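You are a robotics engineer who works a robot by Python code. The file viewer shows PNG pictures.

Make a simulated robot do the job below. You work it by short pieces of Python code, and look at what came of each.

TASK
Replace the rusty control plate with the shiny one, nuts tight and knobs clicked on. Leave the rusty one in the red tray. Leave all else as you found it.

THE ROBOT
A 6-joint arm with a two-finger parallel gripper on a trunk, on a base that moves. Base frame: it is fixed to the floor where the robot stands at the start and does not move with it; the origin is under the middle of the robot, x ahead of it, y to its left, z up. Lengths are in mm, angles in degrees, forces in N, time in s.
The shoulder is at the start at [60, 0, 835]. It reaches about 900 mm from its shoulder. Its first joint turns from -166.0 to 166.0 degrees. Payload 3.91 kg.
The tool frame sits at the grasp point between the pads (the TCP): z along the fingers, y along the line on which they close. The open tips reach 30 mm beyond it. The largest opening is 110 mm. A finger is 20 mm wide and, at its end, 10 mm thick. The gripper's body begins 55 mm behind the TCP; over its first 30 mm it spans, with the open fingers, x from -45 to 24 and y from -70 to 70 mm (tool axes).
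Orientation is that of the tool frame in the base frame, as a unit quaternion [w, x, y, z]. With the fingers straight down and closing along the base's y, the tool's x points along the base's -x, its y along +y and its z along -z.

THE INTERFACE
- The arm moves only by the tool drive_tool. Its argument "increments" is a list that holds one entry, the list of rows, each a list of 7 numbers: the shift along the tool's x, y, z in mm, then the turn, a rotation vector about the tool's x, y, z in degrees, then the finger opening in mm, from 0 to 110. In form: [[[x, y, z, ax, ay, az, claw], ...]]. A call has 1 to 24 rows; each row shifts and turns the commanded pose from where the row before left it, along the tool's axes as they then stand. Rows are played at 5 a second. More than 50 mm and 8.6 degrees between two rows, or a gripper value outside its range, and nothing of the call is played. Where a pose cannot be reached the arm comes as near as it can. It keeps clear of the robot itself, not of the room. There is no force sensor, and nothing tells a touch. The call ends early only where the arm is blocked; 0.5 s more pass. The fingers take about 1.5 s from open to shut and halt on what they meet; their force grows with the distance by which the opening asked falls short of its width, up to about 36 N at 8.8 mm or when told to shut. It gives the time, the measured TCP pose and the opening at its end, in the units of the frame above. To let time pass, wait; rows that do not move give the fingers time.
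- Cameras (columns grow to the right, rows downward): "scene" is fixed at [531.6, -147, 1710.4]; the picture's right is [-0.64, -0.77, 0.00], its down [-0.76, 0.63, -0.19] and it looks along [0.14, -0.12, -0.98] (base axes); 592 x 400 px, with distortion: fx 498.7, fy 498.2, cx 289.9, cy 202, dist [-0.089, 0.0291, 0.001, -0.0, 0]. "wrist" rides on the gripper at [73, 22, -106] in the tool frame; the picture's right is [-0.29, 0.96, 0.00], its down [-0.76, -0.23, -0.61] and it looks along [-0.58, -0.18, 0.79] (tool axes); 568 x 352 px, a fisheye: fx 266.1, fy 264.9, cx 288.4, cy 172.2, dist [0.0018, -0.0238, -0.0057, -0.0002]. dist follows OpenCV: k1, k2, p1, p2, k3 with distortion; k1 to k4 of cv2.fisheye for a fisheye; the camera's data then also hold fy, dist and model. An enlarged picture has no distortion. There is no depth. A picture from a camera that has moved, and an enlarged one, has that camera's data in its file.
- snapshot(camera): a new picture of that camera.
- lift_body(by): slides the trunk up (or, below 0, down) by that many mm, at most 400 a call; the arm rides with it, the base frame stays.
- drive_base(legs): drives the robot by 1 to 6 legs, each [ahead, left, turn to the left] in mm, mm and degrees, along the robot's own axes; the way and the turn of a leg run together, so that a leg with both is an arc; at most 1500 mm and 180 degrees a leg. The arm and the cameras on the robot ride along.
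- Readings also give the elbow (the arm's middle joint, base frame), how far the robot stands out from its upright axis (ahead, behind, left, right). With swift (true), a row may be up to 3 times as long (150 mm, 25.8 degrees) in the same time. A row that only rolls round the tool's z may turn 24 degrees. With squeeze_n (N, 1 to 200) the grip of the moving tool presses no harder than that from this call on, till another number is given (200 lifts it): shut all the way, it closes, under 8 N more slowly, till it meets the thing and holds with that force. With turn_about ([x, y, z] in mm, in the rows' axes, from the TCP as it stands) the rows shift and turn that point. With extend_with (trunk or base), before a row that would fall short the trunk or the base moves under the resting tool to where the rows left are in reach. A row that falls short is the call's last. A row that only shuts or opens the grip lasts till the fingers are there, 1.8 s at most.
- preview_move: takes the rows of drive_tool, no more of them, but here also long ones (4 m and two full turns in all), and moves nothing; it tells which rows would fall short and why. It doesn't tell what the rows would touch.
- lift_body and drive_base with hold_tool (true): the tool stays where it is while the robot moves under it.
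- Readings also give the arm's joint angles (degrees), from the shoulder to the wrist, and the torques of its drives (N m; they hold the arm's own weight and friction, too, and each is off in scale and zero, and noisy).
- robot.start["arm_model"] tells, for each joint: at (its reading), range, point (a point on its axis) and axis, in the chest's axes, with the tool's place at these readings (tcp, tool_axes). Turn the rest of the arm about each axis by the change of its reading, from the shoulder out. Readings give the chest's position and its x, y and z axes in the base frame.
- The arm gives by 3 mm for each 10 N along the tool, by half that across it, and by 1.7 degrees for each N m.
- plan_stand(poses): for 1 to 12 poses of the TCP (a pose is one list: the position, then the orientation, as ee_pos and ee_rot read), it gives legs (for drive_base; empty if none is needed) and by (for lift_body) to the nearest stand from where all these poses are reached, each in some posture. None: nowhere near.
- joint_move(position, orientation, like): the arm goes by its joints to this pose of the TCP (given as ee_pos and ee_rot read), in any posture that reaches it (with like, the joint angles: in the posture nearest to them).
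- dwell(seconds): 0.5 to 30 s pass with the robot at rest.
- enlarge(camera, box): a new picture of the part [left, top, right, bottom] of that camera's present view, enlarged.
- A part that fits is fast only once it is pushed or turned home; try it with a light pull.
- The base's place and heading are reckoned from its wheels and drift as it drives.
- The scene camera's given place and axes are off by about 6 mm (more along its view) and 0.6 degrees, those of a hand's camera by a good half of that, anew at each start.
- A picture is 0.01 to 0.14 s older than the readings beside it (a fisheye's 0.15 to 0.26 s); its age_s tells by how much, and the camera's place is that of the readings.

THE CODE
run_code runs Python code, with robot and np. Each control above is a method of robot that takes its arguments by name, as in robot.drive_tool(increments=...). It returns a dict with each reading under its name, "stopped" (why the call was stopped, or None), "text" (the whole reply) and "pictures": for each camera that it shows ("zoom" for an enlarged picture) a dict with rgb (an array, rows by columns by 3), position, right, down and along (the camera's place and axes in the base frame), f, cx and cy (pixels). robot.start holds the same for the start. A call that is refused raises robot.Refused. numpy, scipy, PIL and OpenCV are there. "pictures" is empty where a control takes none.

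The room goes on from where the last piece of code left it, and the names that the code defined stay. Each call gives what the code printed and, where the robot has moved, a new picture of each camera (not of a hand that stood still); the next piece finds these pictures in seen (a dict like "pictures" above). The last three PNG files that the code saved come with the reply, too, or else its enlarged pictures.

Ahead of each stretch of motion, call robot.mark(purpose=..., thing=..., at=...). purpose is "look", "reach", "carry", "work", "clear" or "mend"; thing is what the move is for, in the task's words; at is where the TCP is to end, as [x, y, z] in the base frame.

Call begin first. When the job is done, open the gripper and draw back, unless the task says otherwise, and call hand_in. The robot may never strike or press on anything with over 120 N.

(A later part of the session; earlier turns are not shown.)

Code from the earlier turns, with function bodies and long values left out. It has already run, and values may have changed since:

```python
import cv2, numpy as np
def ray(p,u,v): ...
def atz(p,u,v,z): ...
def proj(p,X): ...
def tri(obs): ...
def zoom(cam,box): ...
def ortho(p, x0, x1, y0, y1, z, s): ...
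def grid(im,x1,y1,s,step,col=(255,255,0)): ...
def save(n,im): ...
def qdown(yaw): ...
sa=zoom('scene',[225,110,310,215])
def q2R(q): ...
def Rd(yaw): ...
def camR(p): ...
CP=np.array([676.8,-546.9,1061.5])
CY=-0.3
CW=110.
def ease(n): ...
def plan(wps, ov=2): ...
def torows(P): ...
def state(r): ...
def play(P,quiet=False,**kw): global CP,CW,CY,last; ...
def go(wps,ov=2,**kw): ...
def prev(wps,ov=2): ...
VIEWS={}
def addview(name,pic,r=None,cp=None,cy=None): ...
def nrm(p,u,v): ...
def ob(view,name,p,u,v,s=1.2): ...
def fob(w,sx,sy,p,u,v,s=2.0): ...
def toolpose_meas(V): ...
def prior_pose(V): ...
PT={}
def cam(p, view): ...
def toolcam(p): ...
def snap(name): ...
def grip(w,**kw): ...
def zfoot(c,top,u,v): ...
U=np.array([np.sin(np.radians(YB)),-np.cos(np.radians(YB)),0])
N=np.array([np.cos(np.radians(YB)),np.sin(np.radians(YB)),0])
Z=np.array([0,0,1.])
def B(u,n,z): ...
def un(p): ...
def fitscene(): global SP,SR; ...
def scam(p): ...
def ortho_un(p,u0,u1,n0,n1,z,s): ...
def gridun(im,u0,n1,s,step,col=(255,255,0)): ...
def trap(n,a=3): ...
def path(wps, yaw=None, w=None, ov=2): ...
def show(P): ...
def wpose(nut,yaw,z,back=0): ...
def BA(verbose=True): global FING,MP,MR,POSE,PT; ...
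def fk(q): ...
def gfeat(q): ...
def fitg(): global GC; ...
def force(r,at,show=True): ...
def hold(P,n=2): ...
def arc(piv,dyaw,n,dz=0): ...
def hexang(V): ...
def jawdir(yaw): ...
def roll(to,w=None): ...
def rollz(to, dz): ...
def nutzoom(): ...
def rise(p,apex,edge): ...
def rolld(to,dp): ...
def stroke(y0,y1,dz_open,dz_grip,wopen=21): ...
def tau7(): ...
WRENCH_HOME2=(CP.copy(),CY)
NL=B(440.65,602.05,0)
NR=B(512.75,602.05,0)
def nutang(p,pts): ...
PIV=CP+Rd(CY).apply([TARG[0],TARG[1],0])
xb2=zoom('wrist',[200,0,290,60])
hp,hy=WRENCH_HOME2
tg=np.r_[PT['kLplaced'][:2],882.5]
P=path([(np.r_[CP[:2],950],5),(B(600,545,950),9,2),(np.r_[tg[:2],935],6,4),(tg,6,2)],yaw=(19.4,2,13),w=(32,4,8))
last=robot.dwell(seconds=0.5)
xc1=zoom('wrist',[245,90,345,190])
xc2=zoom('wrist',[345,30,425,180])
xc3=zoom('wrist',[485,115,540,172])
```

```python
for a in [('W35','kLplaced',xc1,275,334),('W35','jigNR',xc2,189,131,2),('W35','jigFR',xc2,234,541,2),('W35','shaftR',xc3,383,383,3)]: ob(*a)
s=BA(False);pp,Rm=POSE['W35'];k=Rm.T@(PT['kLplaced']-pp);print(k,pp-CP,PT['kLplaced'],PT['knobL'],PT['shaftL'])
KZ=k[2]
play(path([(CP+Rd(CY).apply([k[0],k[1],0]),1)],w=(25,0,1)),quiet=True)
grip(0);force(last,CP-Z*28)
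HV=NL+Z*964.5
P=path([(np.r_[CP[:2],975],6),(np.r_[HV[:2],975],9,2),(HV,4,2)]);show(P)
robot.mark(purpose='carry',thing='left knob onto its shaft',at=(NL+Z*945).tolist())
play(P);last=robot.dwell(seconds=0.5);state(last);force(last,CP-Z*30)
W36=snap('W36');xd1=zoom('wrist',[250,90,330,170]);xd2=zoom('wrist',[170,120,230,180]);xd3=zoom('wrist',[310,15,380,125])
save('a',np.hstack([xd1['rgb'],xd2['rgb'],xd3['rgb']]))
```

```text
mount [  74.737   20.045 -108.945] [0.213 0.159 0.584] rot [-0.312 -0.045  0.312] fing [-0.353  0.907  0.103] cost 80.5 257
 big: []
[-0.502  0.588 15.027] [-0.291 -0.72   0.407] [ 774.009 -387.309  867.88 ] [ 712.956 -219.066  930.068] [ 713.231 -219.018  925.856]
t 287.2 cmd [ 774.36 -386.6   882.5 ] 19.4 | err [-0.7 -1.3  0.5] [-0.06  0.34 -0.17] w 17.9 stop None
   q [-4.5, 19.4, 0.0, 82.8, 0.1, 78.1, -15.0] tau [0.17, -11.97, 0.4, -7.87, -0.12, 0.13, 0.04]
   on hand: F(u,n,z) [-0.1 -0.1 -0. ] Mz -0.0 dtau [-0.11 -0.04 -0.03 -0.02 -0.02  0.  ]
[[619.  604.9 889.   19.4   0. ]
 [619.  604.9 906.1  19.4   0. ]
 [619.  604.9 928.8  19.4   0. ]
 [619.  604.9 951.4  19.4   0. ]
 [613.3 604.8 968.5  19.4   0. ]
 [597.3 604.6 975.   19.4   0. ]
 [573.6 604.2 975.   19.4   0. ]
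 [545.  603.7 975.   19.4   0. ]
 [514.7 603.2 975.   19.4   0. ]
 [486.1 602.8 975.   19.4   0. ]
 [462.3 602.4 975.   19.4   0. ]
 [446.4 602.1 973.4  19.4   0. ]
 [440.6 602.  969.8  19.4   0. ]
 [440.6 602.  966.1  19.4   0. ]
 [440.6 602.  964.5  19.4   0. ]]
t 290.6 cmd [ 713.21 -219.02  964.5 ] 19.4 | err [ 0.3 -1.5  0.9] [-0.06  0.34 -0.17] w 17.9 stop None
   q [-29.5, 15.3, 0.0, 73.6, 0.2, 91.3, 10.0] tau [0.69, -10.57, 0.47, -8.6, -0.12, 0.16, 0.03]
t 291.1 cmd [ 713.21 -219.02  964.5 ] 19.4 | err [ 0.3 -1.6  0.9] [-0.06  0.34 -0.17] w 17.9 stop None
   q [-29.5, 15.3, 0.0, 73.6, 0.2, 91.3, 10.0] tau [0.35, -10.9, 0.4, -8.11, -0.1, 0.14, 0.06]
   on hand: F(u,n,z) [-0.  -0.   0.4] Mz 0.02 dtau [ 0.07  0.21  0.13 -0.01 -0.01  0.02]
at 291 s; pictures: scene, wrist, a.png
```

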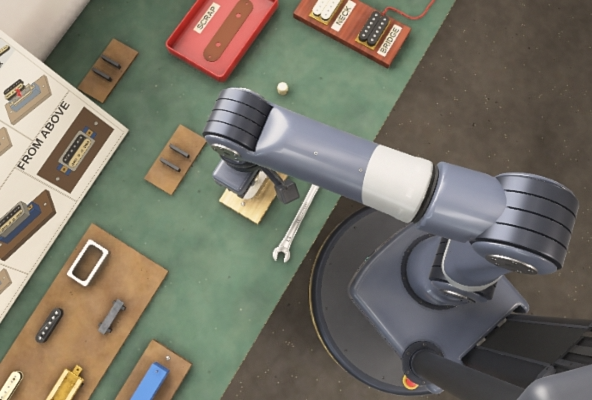

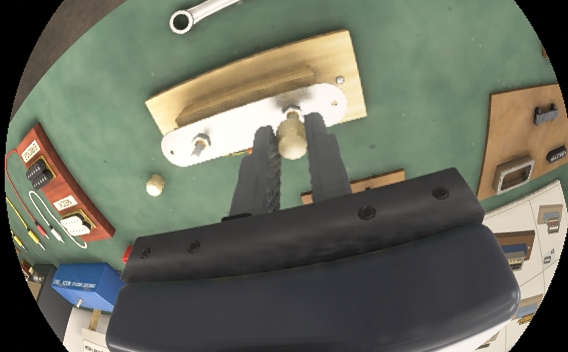

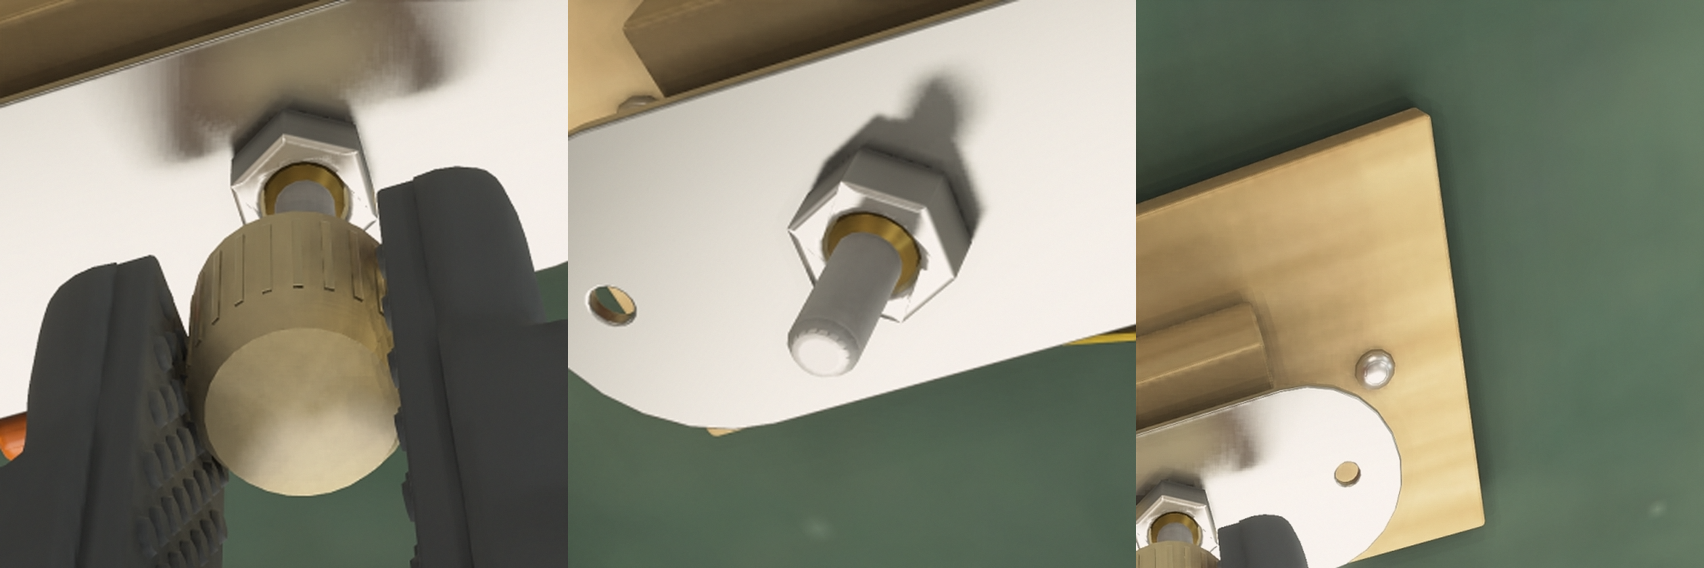

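```python
for a in [('W36','shaftR',xd2,820-568,354,3),('W36','jigFR',xd2,716-568,438,3),('W36','jigNL',xd3,1431-1136,116,2),('W36','jigFL',xd3,1485-1136,524,2)]: ob(*a)
s=BA(False);pp,Rm=POSE['W36'];print(pp-CP)
sh=Rm.T@(PT['shaftL']-pp);print('shaft',sh)
tc=toolcam(xd1);zn=(Rm.T@(PT['nLC']-pp))[2]
nc=(atz(tc,231,187,zn)+atz(tc,377,218,zn))/2;print('nut centre',nc,np.linalg.norm(atz(tc,231,187,zn)-atz(tc,377,218,zn)))
kc=atz(tc,303,411,KZ);print('knob',kc)
```

```text
mount [  74.748   20.062 -109.007] [0.212 0.158 0.584] rot [-0.315 -0.039  0.327] fing [-0.351  0.916  0.106] cost 82.4 265
 big: []
[-0.462 -1.241  0.029]
shaft [-1.102  1.006 38.601]
nut centre [-1.09   0.837 54.985] 14.816343869960729
knob [-0.052  0.207 15.027]
at 291 s; pictures: none, as the robot has not moved
```

```python
t1=CP+Rd(CY).apply([-1.05,0.8,0])
robot.mark(purpose='work',thing='press the left knob on',at=np.r_[t1[:2],945].tolist())
play(path([(np.r_[t1[:2],963],2),(np.r_[t1[:2],956],3,1)]));w=force(last,CP-Z*28)
assert w[2]<9
play(path([(np.r_[t1[:2],943],5)]));last=robot.dwell(seconds=0.5);state(last);w=force(last,CP-Z*28)
W37=snap('W37');VIEWS['W37']['loaded']=True
xe1=zoom('wrist',[250,90,330,170]);xe2=zoom('wrist',[160,130,230,200]);xe3=zoom('wrist',[330,20,400,130])
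save('a',np.hstack([xe1['rgb'],xe2['rgb'],xe3['rgb']]))
```

```text
t 292.2 cmd [ 713.93 -217.91  956.  ] 19.4 | err [-1.4 -0.8  1.2] [-0.06  0.34 -0.17] w 17.9 stop None
   q [-29.7, 15.7, 0.0, 74.5, 0.1, 90.1, 10.2] tau [-0.15, -9.17, 0.39, -7.89, -0.08, -0.24, 0.09]
   on hand: F(u,n,z) [ 0.5 -1.7  2.8] Mz 0.05 dtau [-0.43  2.05  0.33  0.02 -0.39  0.05]
t 293.4 cmd [ 713.93 -217.91  943.  ] 19.4 | err [-1.2 -0.3  2.6] [-0.06  0.34 -0.17] w 17.9 stop None
   q [-29.7, 15.8, 0.0, 76.3, 0.1, 88.2, 10.2] tau [-0.29, -9.28, 0.42, -7.42, 0.39, -0.83, 0.01]
t 293.9 cmd [ 713.93 -217.91  943.  ] 19.4 | err [-1.2 -0.3  2.6] [-0.06  0.34 -0.17] w 17.9 stop None
   q [-29.7, 15.8, 0.0, 76.3, 0.1, 88.2, 10.2] tau [-0.35, -8.94, 0.45, -7.72, 0.27, -0.72, 0.05]
   on hand: F(u,n,z) [ 2.2 -3.4  4.5] Mz 0.01 dtau [-0.63  2.27  0.46  0.37 -0.87  0.01]
at 294 s; pictures: scene, wrist, a.png
```

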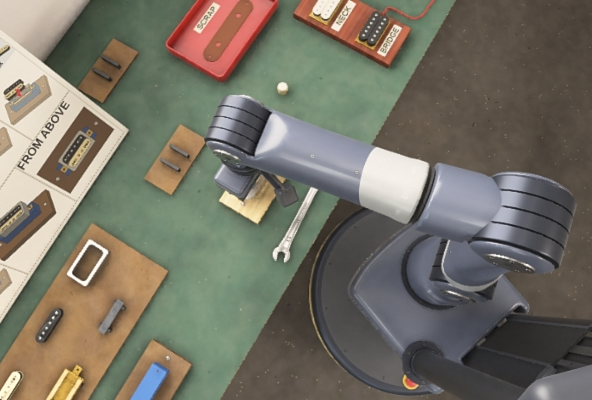

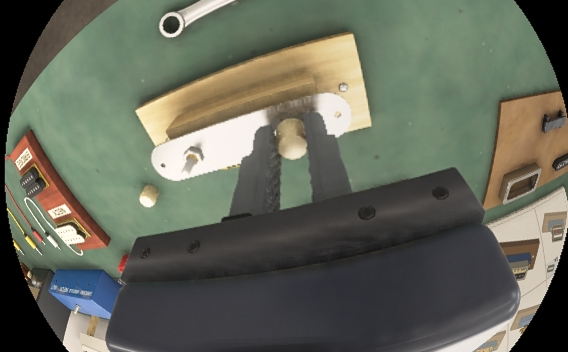

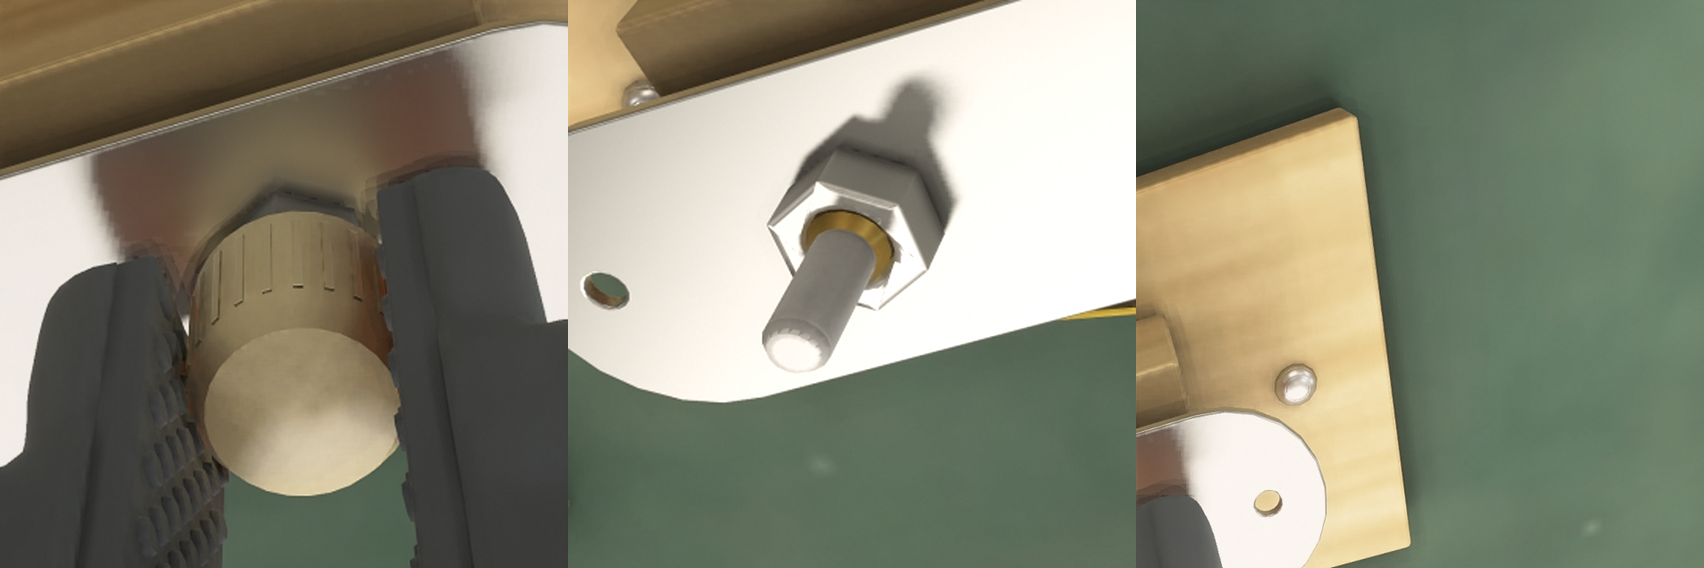

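```python
for a in [('W37','shaftR',xe2,795-568,352,3),('W37','jigNL',xe3,1358-1136,117,2),('W37','jigFL',xe3,1411-1136,545,2)]: ob(*a)
s=BA(False);print('TCP',POSE['W37'][0],'seated at',PT['knobL'][2]+KZ)
t1=CP+0.35*U-0.55*N
play(path([(np.r_[t1[:2],936.5],4)]));last=robot.dwell(seconds=0.5);state(last);w=force(last,CP-Z*28)
W38=snap('W38');VIEWS['W38']['loaded']=True
xf1=zoom('wrist',[250,90,330,170]);xf2=zoom('wrist',[160,130,230,200]);xf3=zoom('wrist',[330,20,400,130])
save('a',np.hstack([xf1['rgb'],xf2['rgb'],xf3['rgb']]))
```

```text
mount [  74.769   20.069 -109.033] [0.212 0.157 0.583] rot [-0.316 -0.041  0.335] fing [-0.348  0.921  0.107] cost 85.3 271
 big: []
TCP [ 712.826 -219.302  945.455] seated at 945.1379866598548
t 294.8 cmd [ 713.53 -218.42  936.5 ] 19.4 | err [-0.9  0.1  9. ] [ 0.07  0.25 -0.29] w 17.9 stop None
   q [-29.6, 15.8, 0.0, 76.4, 0.3, 87.9, 10.1] tau [0.61, -2.61, 0.25, -1.7, -0.31, -0.82, 0.01]
t 295.3 cmd [ 713.53 -218.42  936.5 ] 19.4 | err [-0.9  0.1  9. ] [ 0.07  0.25 -0.29] w 17.9 stop None
   q [-29.6, 15.8, 0.0, 76.4, 0.2, 87.9, 10.1] tau [0.53, -2.62, 0.36, -2.21, -0.34, -0.7, 0.06]
   on hand: F(u,n,z) [-0.2 -3.6 20.8] Mz 0.02 dtau [ 0.25  8.59  5.97 -0.25 -0.85  0.02]
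at 295 s; pictures: scene, wrist, a.png
```

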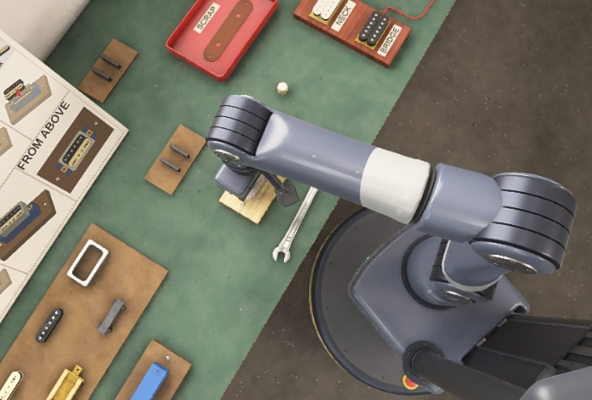

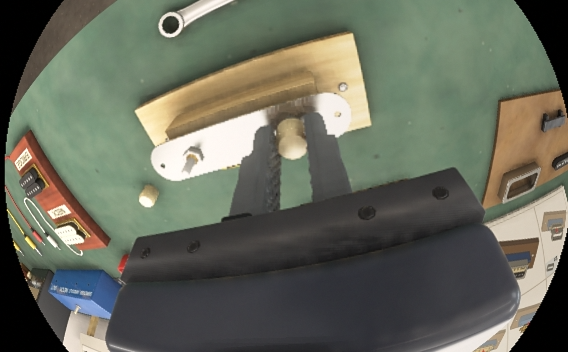

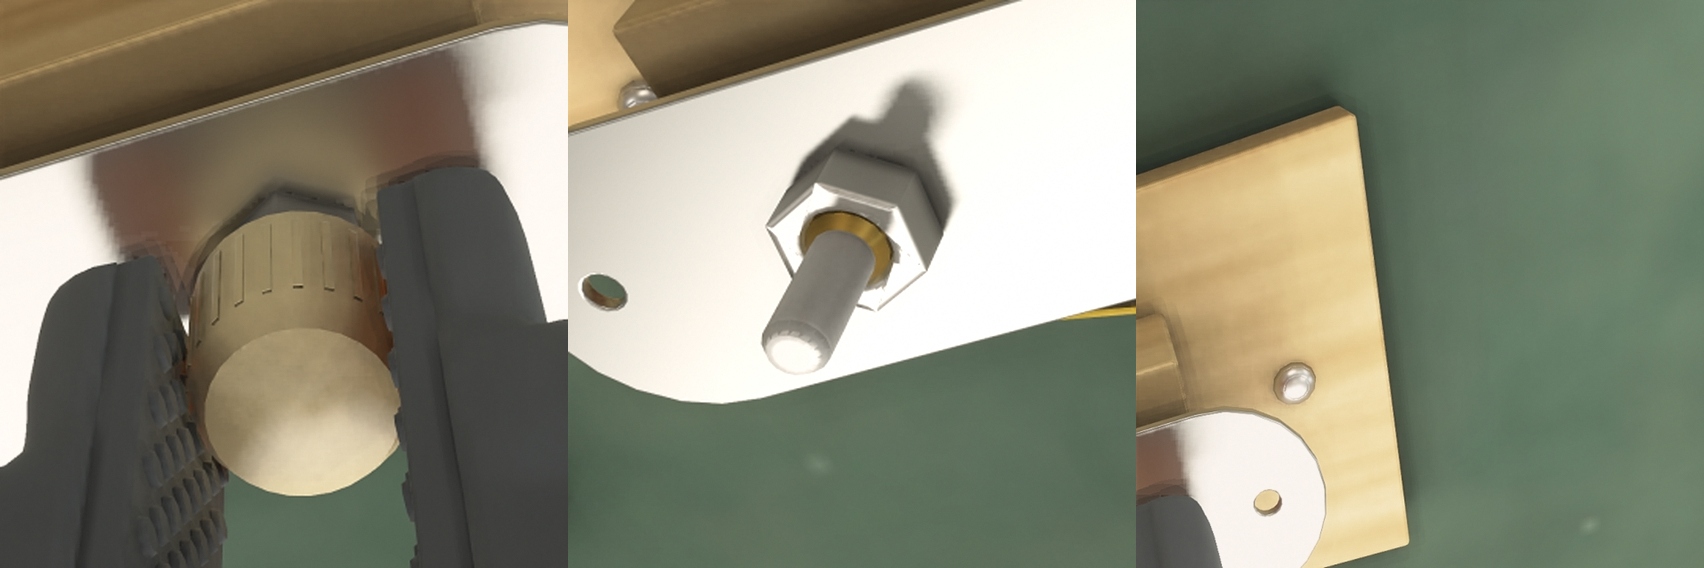

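```python
robot.mark(purpose='work',thing='light pull on the left knob',at=np.r_[CP[:2],947.3].tolist())
play(path([(np.r_[(CP-0.3*N)[:2],947.3],4)]));last=robot.dwell(seconds=0.5);state(last);w=force(last,CP-Z*28)
xg1=zoom('wrist',[250,90,330,170]);xg2=zoom('wrist',[160,130,230,200])
save('a',np.vstack([np.hstack([xg1['rgb'],xg2['rgb']]),np.hstack([xf1['rgb'],xf2['rgb']])]))
```

```text
t 296.3 cmd [ 713.25 -218.52  947.3 ] 19.4 | err [-0.5  0.2 -1.8] [ 0.06  0.36 -0.29] w 17.9 stop None
   q [-29.6, 15.7, 0.0, 76.4, 0.2, 88.2, 10.1] tau [1.19, -13.27, 0.41, -11.06, -0.57, 0.03, 0.03]
t 296.8 cmd [ 713.25 -218.52  947.3 ] 19.4 | err [-0.5  0.2 -1.8] [-0.06  0.34 -0.17] w 17.9 stop None
   q [-29.6, 15.7, 0.0, 76.4, 0.2, 88.1, 10.1] tau [1.19, -13.35, 0.45, -10.53, -0.57, -0.07, 0.02]
   on hand: F(u,n,z) [-1.9 -1.3 -6.1] Mz -0.02 dtau [ 0.91 -2.17 -2.34 -0.48 -0.22 -0.02]
at 297 s; pictures: scene, wrist, a.png
```

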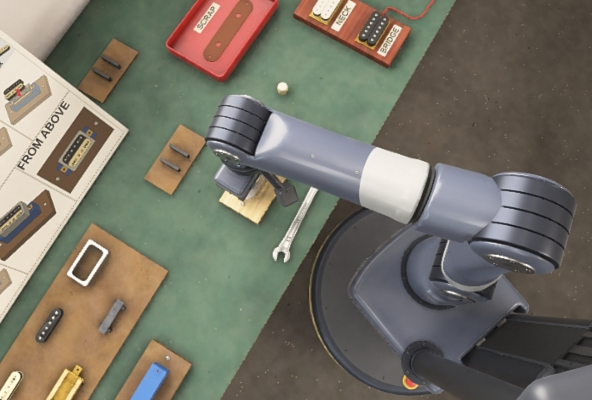

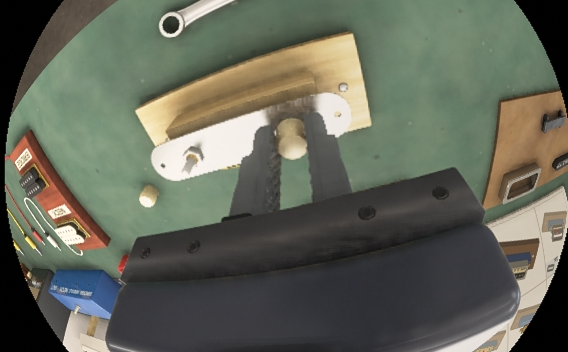

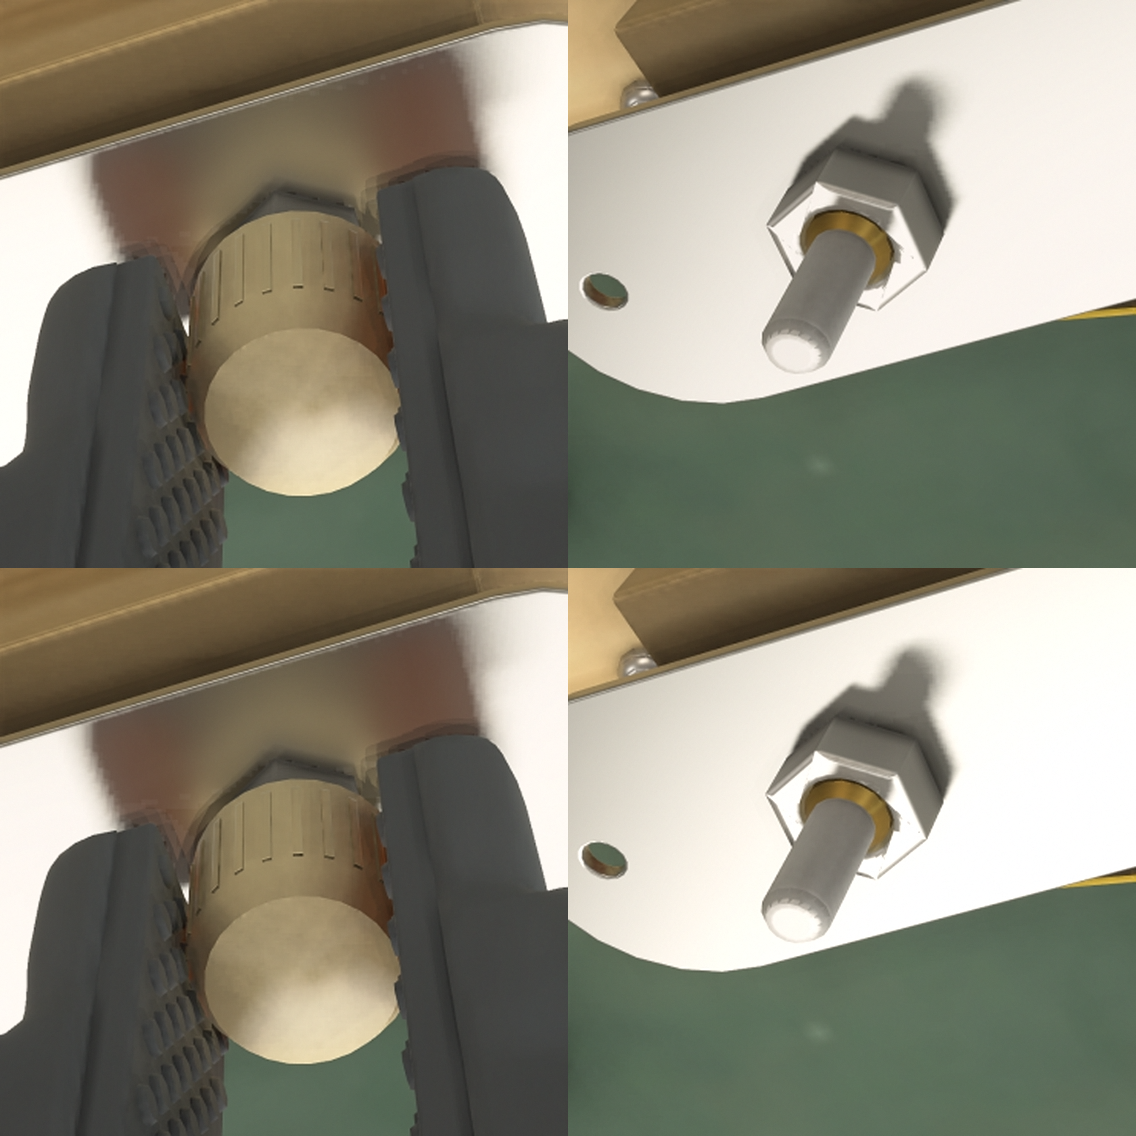

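```python
robot.mark(purpose='clear',thing='left knob',at=np.r_[CP[:2],978].tolist())
play([np.r_[CP[:2],944.5,CY,CW]],quiet=True)
grip(32,quiet=True)
tg=np.r_[PT['kRplaced'][:2],882.5]
P=path([(np.r_[CP[:2],977],5),(np.r_[tg[:2],972],10,1),(tg,8,3)]);show(P)
robot.mark(purpose='reach',thing='right knob',at=tg.tolist())
play(P);last=robot.dwell(seconds=0.5);state(last);force(last,CP-Z*30)
W39=snap('W39');xh1=zoom('wrist',[245,90,345,190]);xh2=zoom('wrist',[350,70,400,120]);xh3=zoom('wrist',[495,15,545,65])
save('a',np.hstack([xh1['rgb'],xh2['rgb'],xh3['rgb']]))
```

```text
[[440.2 602.2 947.7  19.4  32. ]
 [440.2 602.2 955.8  19.4  32. ]
 [440.2 602.2 965.7  19.4  32. ]
 [440.2 602.2 973.8  19.4  32. ]
 [444.9 603.7 976.9  19.4  32. ]
 [458.2 607.6 976.5  19.4  32. ]
 [478.3 613.6 975.9  19.4  32. ]
 [503.2 620.9 975.3  19.4  32. ]
 [530.5 629.1 974.5  19.4  32. ]
 [557.8 637.2 973.7  19.4  32. ]
 [582.6 644.5 973.1  19.4  32. ]
 [602.7 650.5 968.9  19.4  32. ]
 [616.  654.5 958.6  19.4  32. ]
 [620.7 655.9 944.   19.4  32. ]
 [620.7 655.9 927.2  19.4  32. ]
 [620.7 655.9 910.5  19.4  32. ]
 [620.7 655.9 896.   19.4  32. ]
 [620.7 655.9 886.1  19.4  32. ]
 [620.7 655.9 882.5  19.4  32. ]]
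t 302.0 cmd [ 823.06 -371.52  882.5 ] 19.4 | err [ 0.3 -1.1  0. ] [-0.13  0.09 -0.17] w 32.2 stop None
   q [-6.0, 26.8, 0.0, 72.9, -0.1, 80.4, -13.5] tau [0.16, -14.79, 0.36, -7.83, -0.12, 0.07, 0.07]
t 302.5 cmd [ 823.06 -371.52  882.5 ] 19.4 | err [ 0.3 -1.   0.4] [ 0.    0.   -0.17] w 32.2 stop None
   q [-6.0, 26.7, 0.0, 72.9, -0.1, 80.5, -13.5] tau [0.39, -14.54, 0.46, -8.05, -0.12, 0.17, 0.05]
   on hand: F(u,n,z) [-0.1  0.1 -0.4] Mz 0.01 dtau [ 0.11 -0.23 -0.09 -0.02  0.02  0.01]
at 303 s; pictures: scene, wrist, a.png
```

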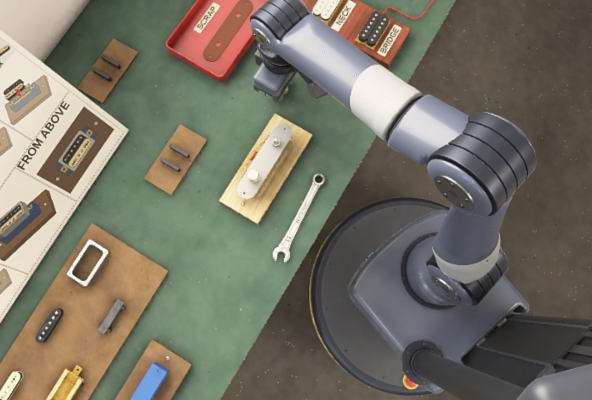

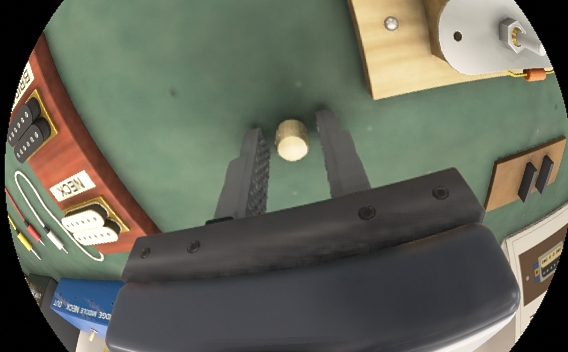

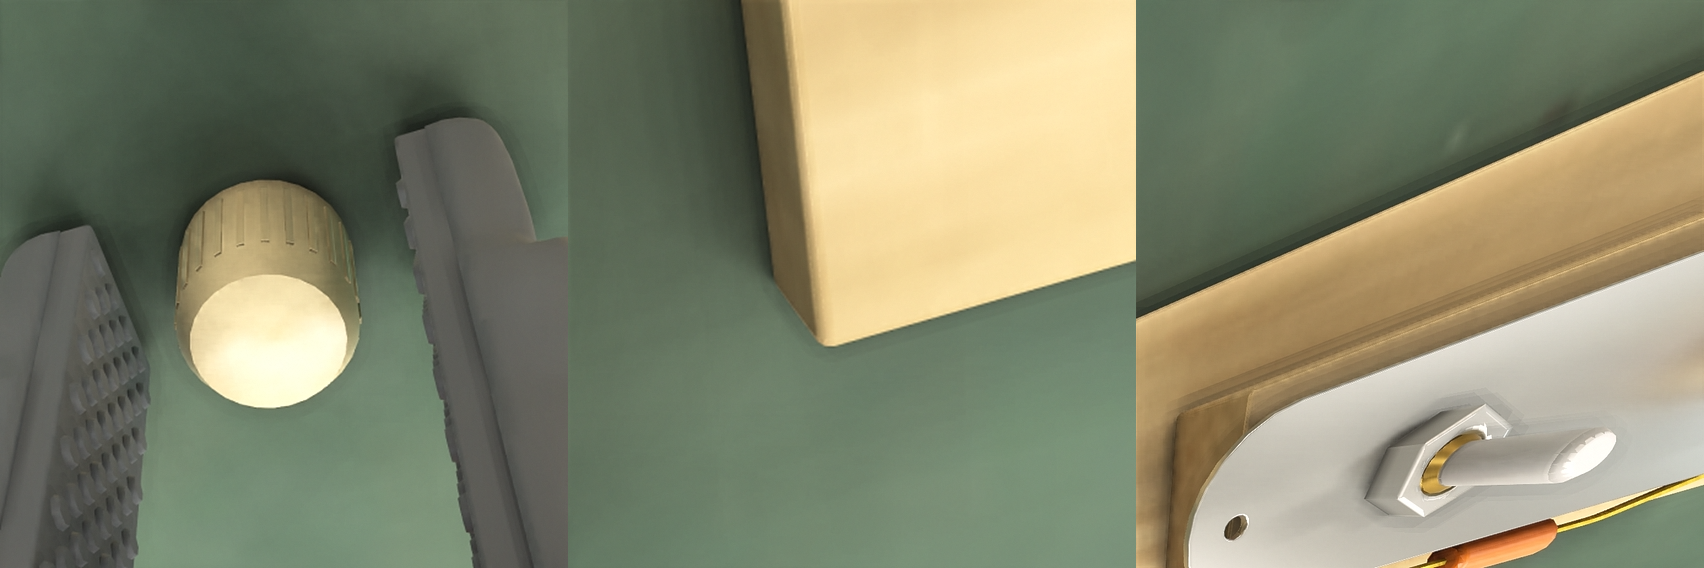

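```python
for a in [('W39','kRplaced',xh1,268,341),('W39','jigFR',xh2,826-568,348,4),('W39','shaftR',xh3,1590-1136,453,2)]: ob(*a)
s=BA(False);pp,Rm=POSE['W39'];k=Rm.T@(PT['kRplaced']-pp);print(k,pp-CP)
KZ=k[2]
play(path([(CP+Rd(CY).apply([k[0],k[1],0]),1)],w=(25,0,1)),quiet=True)
grip(0);force(last,CP-Z*28)
HV=NR+Z*964.5
P=path([(np.r_[CP[:2],975],6),(np.r_[HV[:2],975],8,2),(HV,4,2)]);show(P)
robot.mark(purpose='carry',thing='right knob onto its shaft',at=(NR+Z*945).tolist())
play(P);last=robot.dwell(seconds=0.5);state(last);force(last,CP-Z*30)
W40=snap('W40');xi1=zoom('wrist',[250,90,330,170]);xi2=zoom('wrist',[370,10,450,125]);xi3=zoom('wrist',[195,50,275,160])
save('a',np.hstack([xi1['rgb'],xi2['rgb'],xi3['rgb']]))
```

```text
mount [  74.815   20.067 -109.078] [0.208 0.155 0.581] rot [-0.313 -0.045  0.321] fing [-0.34   0.927  0.108] cost 88.0 277
 big: []
[-0.766 -0.202 14.542] [-0.702 -0.147 -0.112]
t 303.8 cmd [ 823.85 -371.45  882.5 ] 19.4 | err [-1.2  0.7  1.7] [-0.13  0.09 -0.17] w 18.0 stop None
   q [-6.0, 26.9, 0.0, 72.6, -0.2, 80.7, -13.5] tau [0.22, -14.43, 0.45, -7.88, -0.13, 0.13, 0.04]
   on hand: F(u,n,z) [-0.1 -0.   0.2] Mz 0.0 dtau [-0.06 -0.06  0.08 -0.03 -0.02  0.  ]
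[[620.9 656.6 889.   19.4   0. ]
 [620.9 656.6 906.1  19.4   0. ]
 [620.9 656.6 928.8  19.4   0. ]
 [620.9 656.6 951.4  19.4   0. ]
 [616.5 654.4 968.5  19.4   0. ]
 [604.6 648.4 975.   19.4   0. ]
 [587.1 639.6 975.   19.4   0. ]
 [566.8 629.3 975.   19.4   0. ]
 [546.6 619.1 975.   19.4   0. ]
 [529.1 610.3 975.   19.4   0. ]
 [517.1 604.3 973.4  19.4   0. ]
 [512.8 602.1 969.8  19.4   0. ]
 [512.8 602.1 966.1  19.4   0. ]
 [512.8 602.1 964.5  19.4   0. ]]
t 306.9 cmd [ 736.84 -287.14  964.5 ] 19.4 | err [-1.2 -1.3 -0.7] [-0.13  0.09 -0.17] w 18.0 stop None
   q [-19.4, 14.5, 0.0, 74.8, -0.1, 91.0, -0.1] tau [0.42, -10.97, 0.41, -8.16, -0.12, 0.09, -0.01]
t 307.4 cmd [ 736.84 -287.14  964.5 ] 19.4 | err [-1.1 -1.4 -0.4] [-0.13  0.09 -0.17] w 18.0 stop None
   q [-19.4, 14.4, 0.0, 74.7, -0.1, 91.0, -0.1] tau [0.29, -10.57, 0.44, -8.33, -0.15, 0.11, 0.03]
   on hand: F(u,n,z) [-0.2 -0.2  0. ] Mz -0.01 dtau [ 0.01  0.26 -0.1  -0.05 -0.04 -0.01]
at 307 s; pictures: scene, wrist, a.png
```

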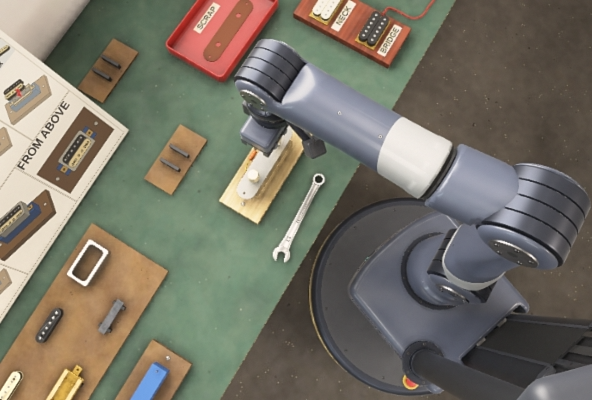

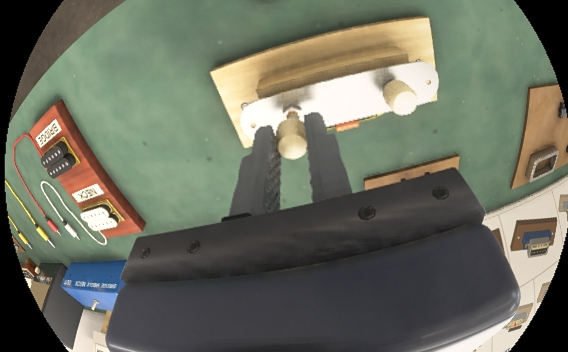

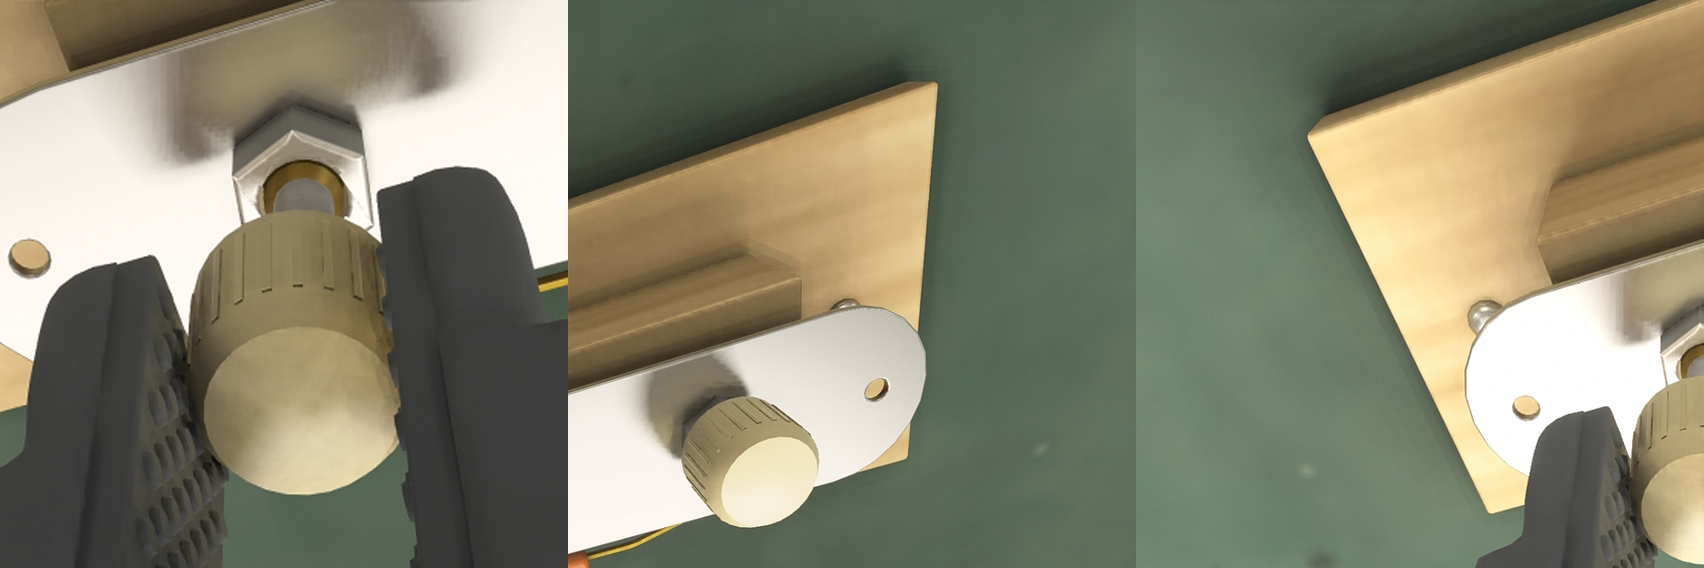

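```python
for a in [('W40','jigNL',xi2,938-568,83,1.5),('W40','jigFL',xi2,908-568,459,1.5),('W40','blkNL',xi2,802-568,280,1.5),('W40','jigNR',xi3,1307-1136,135,1.5),('W40','jigFR',xi3,1489-1136,515,1.5)]: ob(*a)
s=BA(False);pp,Rm=POSE['W40'];print(pp-CP)
print('left knob top vs before',zfoot(cam(xi2,'W40'),PT['knobL'],769-568,482))
sh=Rm.T@(PT['shaftR']-pp);print('shaft',sh)
tc=toolcam(xi1);zn=(Rm.T@(PT['nRC']-pp))[2]
nc=(atz(tc,233,178,zn)+atz(tc,374,226,zn))/2;print('nut centre',nc)
kc=atz(tc,302,410,KZ);print('knob',kc)
```

```text
mount [  74.8     20.065 -109.071] [0.208 0.155 0.58 ] rot [-0.313 -0.041  0.321] fing [-0.341  0.926  0.108] cost 89.7 287
 big: [(('W5', 'kRplaced'), array([-0.8, -2.8]))]
[-0.17  -0.591 -0.523]
left knob top vs before (np.float64(-0.3102627992515559), np.float64(0.04579648443398828))
shaft [-0.515  0.726 38.012]
nut centre [-0.731  0.894 54.333]
knob [ 0.358  0.23  14.542]
at 307 s; pictures: none, as the robot has not moved
```

```python
t1=CP+Rd(CY).apply([-0.6,0.5,0])
robot.mark(purpose='work',thing='press the right knob on',at=np.r_[t1[:2],944.6].tolist())
play(path([(np.r_[t1[:2],963],2),(np.r_[t1[:2],955],3,1)]));w=force(last,CP-Z*28)
assert w[2]<9
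play(path([(np.r_[t1[:2],936],7)]));last=robot.dwell(seconds=0.5);state(last);w=force(last,CP-Z*28)
W41=snap('W41');VIEWS['W41']['loaded']=True
xj1=zoom('wrist',[250,90,330,170]);xj2=zoom('wrist',[380,10,460,135]);xj3=zoom('wrist',[190,55,275,165])
save('a',np.hstack([xj1['rgb'],xj2['rgb'],xj3['rgb']]))
```

```text
t 308.6 cmd [ 737.24 -286.46  955.  ] 19.4 | err [-0.  -0.8  0.7] [-0.13  0.09 -0.17] w 18.0 stop None
   q [-19.6, 14.6, 0.0, 76.0, -0.1, 89.6, 0.1] tau [0.21, -10.54, 0.35, -8.26, -0.05, -0.13, 0.04]
   on hand: F(u,n,z) [ 0.2 -1.2  0.7] Mz 0.0 dtau [-0.07  0.32 -0.05  0.05 -0.28  0.  ]
t 310.0 cmd [ 737.24 -286.46  936.  ] 19.4 | err [-0.6 -0.5  9.7] [-0.07 -0.25 -0.29] w 18.0 stop None
   q [-19.6, 14.7, 0.0, 77.7, -0.2, 87.5, 0.1] tau [-0.47, -1.77, 0.34, -0.74, 0.17, -0.5, 0.04]
t 310.5 cmd [ 737.24 -286.46  936.  ] 19.4 | err [-0.6 -0.5  9.7] [-0.07 -0.25 -0.29] w 18.0 stop None
   q [-19.6, 14.7, 0.0, 77.7, -0.2, 87.5, 0.1] tau [-0.4, -1.58, 0.38, -1.33, 0.27, -0.36, 0.03]
   on hand: F(u,n,z) [ 1.6 -2.2 22.4] Mz -0.01 dtau [-0.68  9.28  6.85  0.37 -0.5  -0.01]
at 311 s; pictures: scene, wrist, a.png
```

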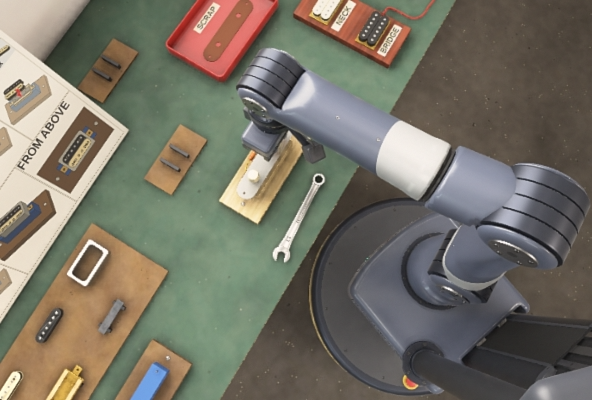

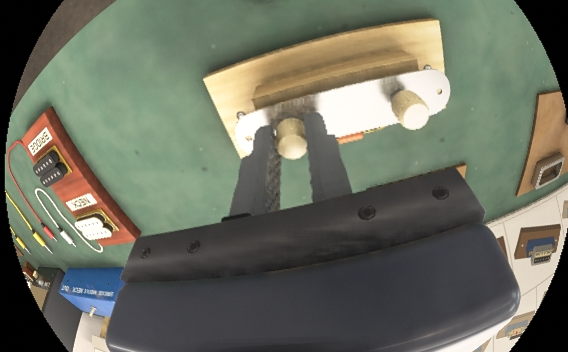

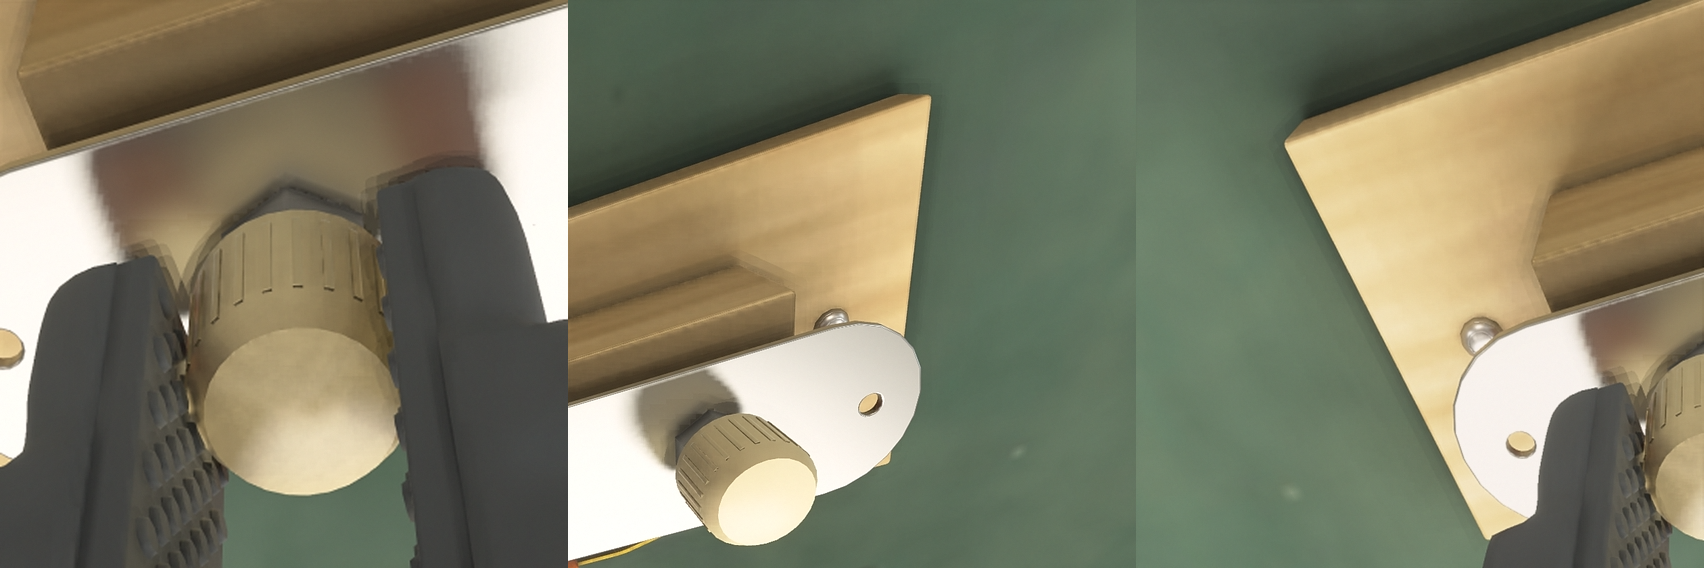

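```python
robot.mark(purpose='work',thing='light pull on the right knob',at=np.r_[CP[:2],947.5].tolist())
play(path([(np.r_[(CP+0.15*U-0.25*N)[:2],947.5],4)]));last=robot.dwell(seconds=0.5);state(last);w=force(last,CP-Z*28)
xk1=zoom('wrist',[250,90,330,170]);xk2=zoom('wrist',[380,10,460,135])
save('a',np.vstack([np.hstack([xk1['rgb'],xk2['rgb']]),np.hstack([xj1['rgb'],xj2['rgb']])]))
```

```text
t 311.5 cmd [ 737.05 -286.69  947.5 ] 19.4 | err [-0.3 -0.2 -1.8] [-0.28  0.3  -0.17] w 18.0 stop None
   q [-19.5, 14.8, 0.0, 77.5, -0.2, 88.0, 0.0] tau [0.79, -11.65, 0.35, -11.06, -0.28, -0.54, 0.03]
t 312.0 cmd [ 737.05 -286.69  947.5 ] 19.4 | err [-0.3 -0.2 -1.8] [-0.38  0.17 -0.29] w 18.0 stop None
   q [-19.6, 14.8, 0.0, 77.5, -0.2, 88.0, 0.0] tau [0.52, -11.64, 0.34, -10.58, -0.4, -0.64, 0.06]
   on hand: F(u,n,z) [-1.2 -3.5 -4. ] Mz 0.01 dtau [ 0.24 -0.75 -2.4  -0.3  -0.79  0.02]
at 312 s; pictures: scene, wrist, a.png
```

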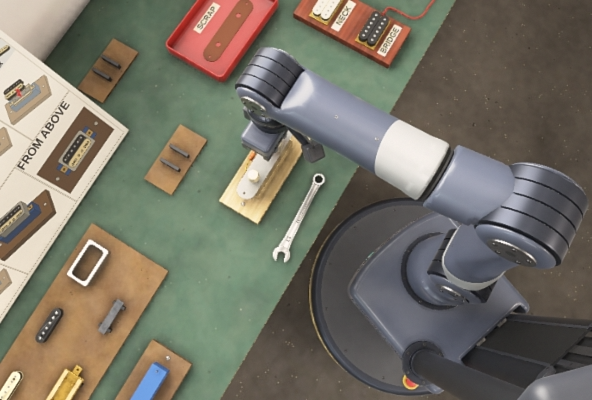

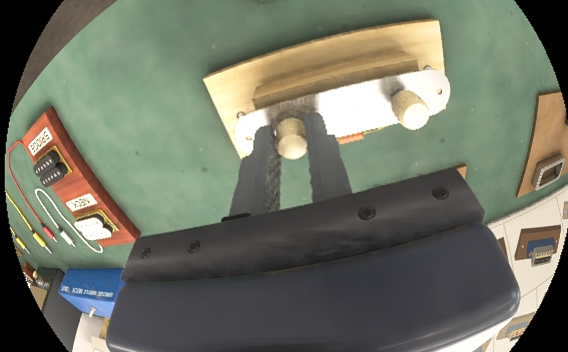

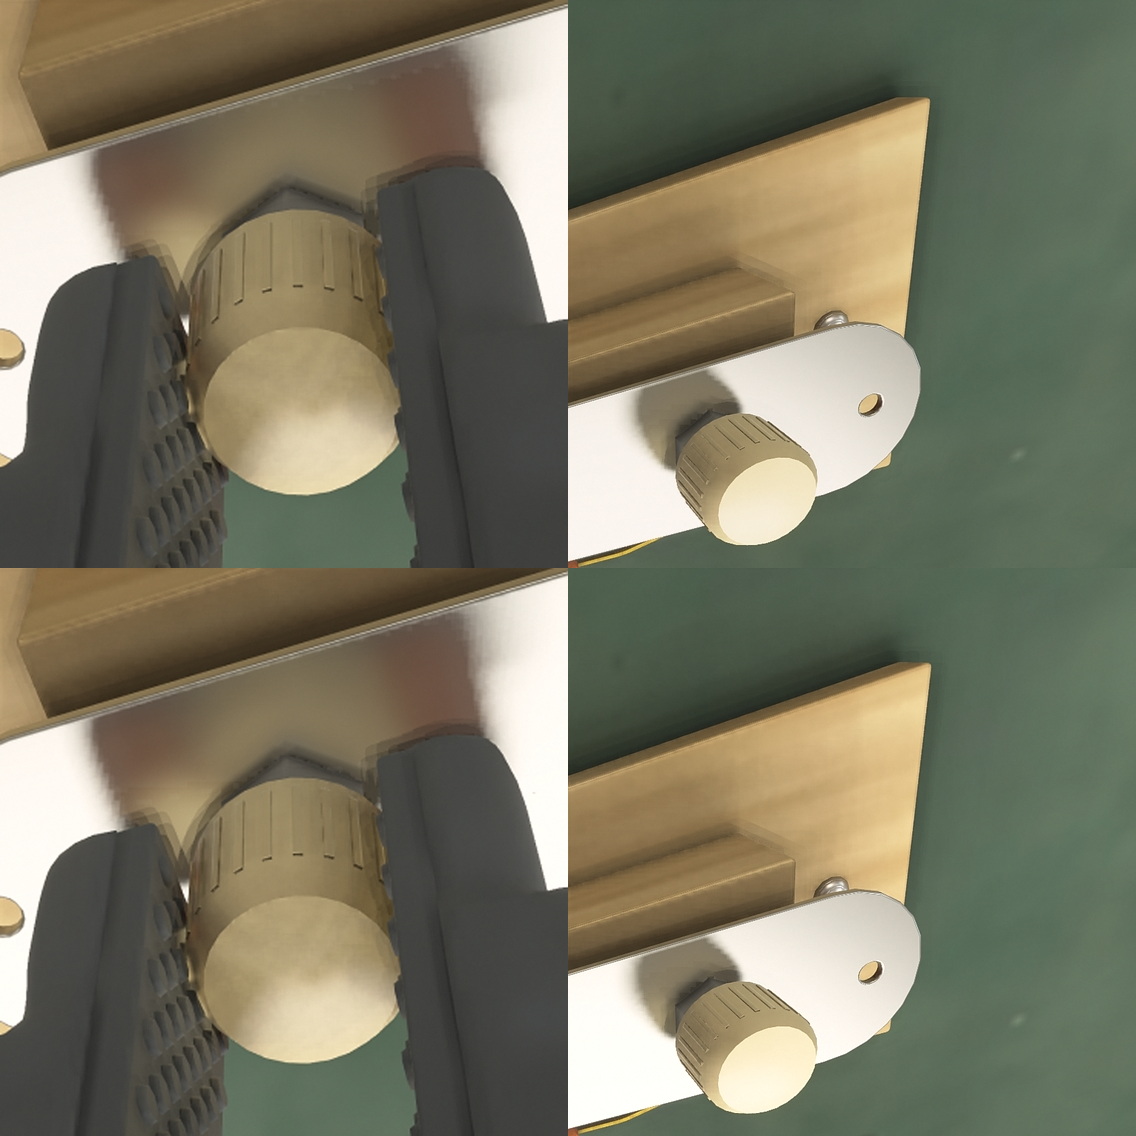

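```python
END=B(640,500,1060)
robot.mark(purpose='clear',thing='right knob',at=END.tolist())
play([np.r_[CP[:2],944.8,CY,CW]],quiet=True)
grip(34,quiet=True)
P=path([(np.r_[CP[:2],1000],5),(END,9,2)],w=(110,4,8))
play(P);last=robot.dwell(seconds=0.5);state(last)
W42=snap('W42')
y1=zoom('scene',[225,110,310,215]);y2=zoom('scene',[120,0,350,270]);y3=zoom('wrist',[390,110,490,200])
save('a',np.vstack([np.hstack([y1['rgb'],sa['rgb']])]));save('b',y2['rgb']);save('c',y3['rgb'])
```

```text
t 315.9 cmd [ 682.12 -440.8  1060.  ] 19.4 | err [-1.2  0.   1. ] [-0.06 -0.36 -0.06] w 109.5 stop None
   q [3.9, 3.0, 0.0, 70.7, 0.0, 106.0, -23.5] tau [0.52, -6.42, 0.37, -8.24, -0.21, 0.2, 0.04]
t 316.4 cmd [ 682.12 -440.8  1060.  ] 19.4 | err [-1.2  0.1  0.7] [-0.19 -0.26 -0.06] w 109.5 stop None
   q [3.8, 3.0, 0.0, 70.7, 0.0, 106.1, -23.5] tau [0.21, -6.66, 0.37, -7.98, -0.11, 0.11, 0.06]
at 316 s; pictures: scene, wrist, a.png, b.png, c.png
```

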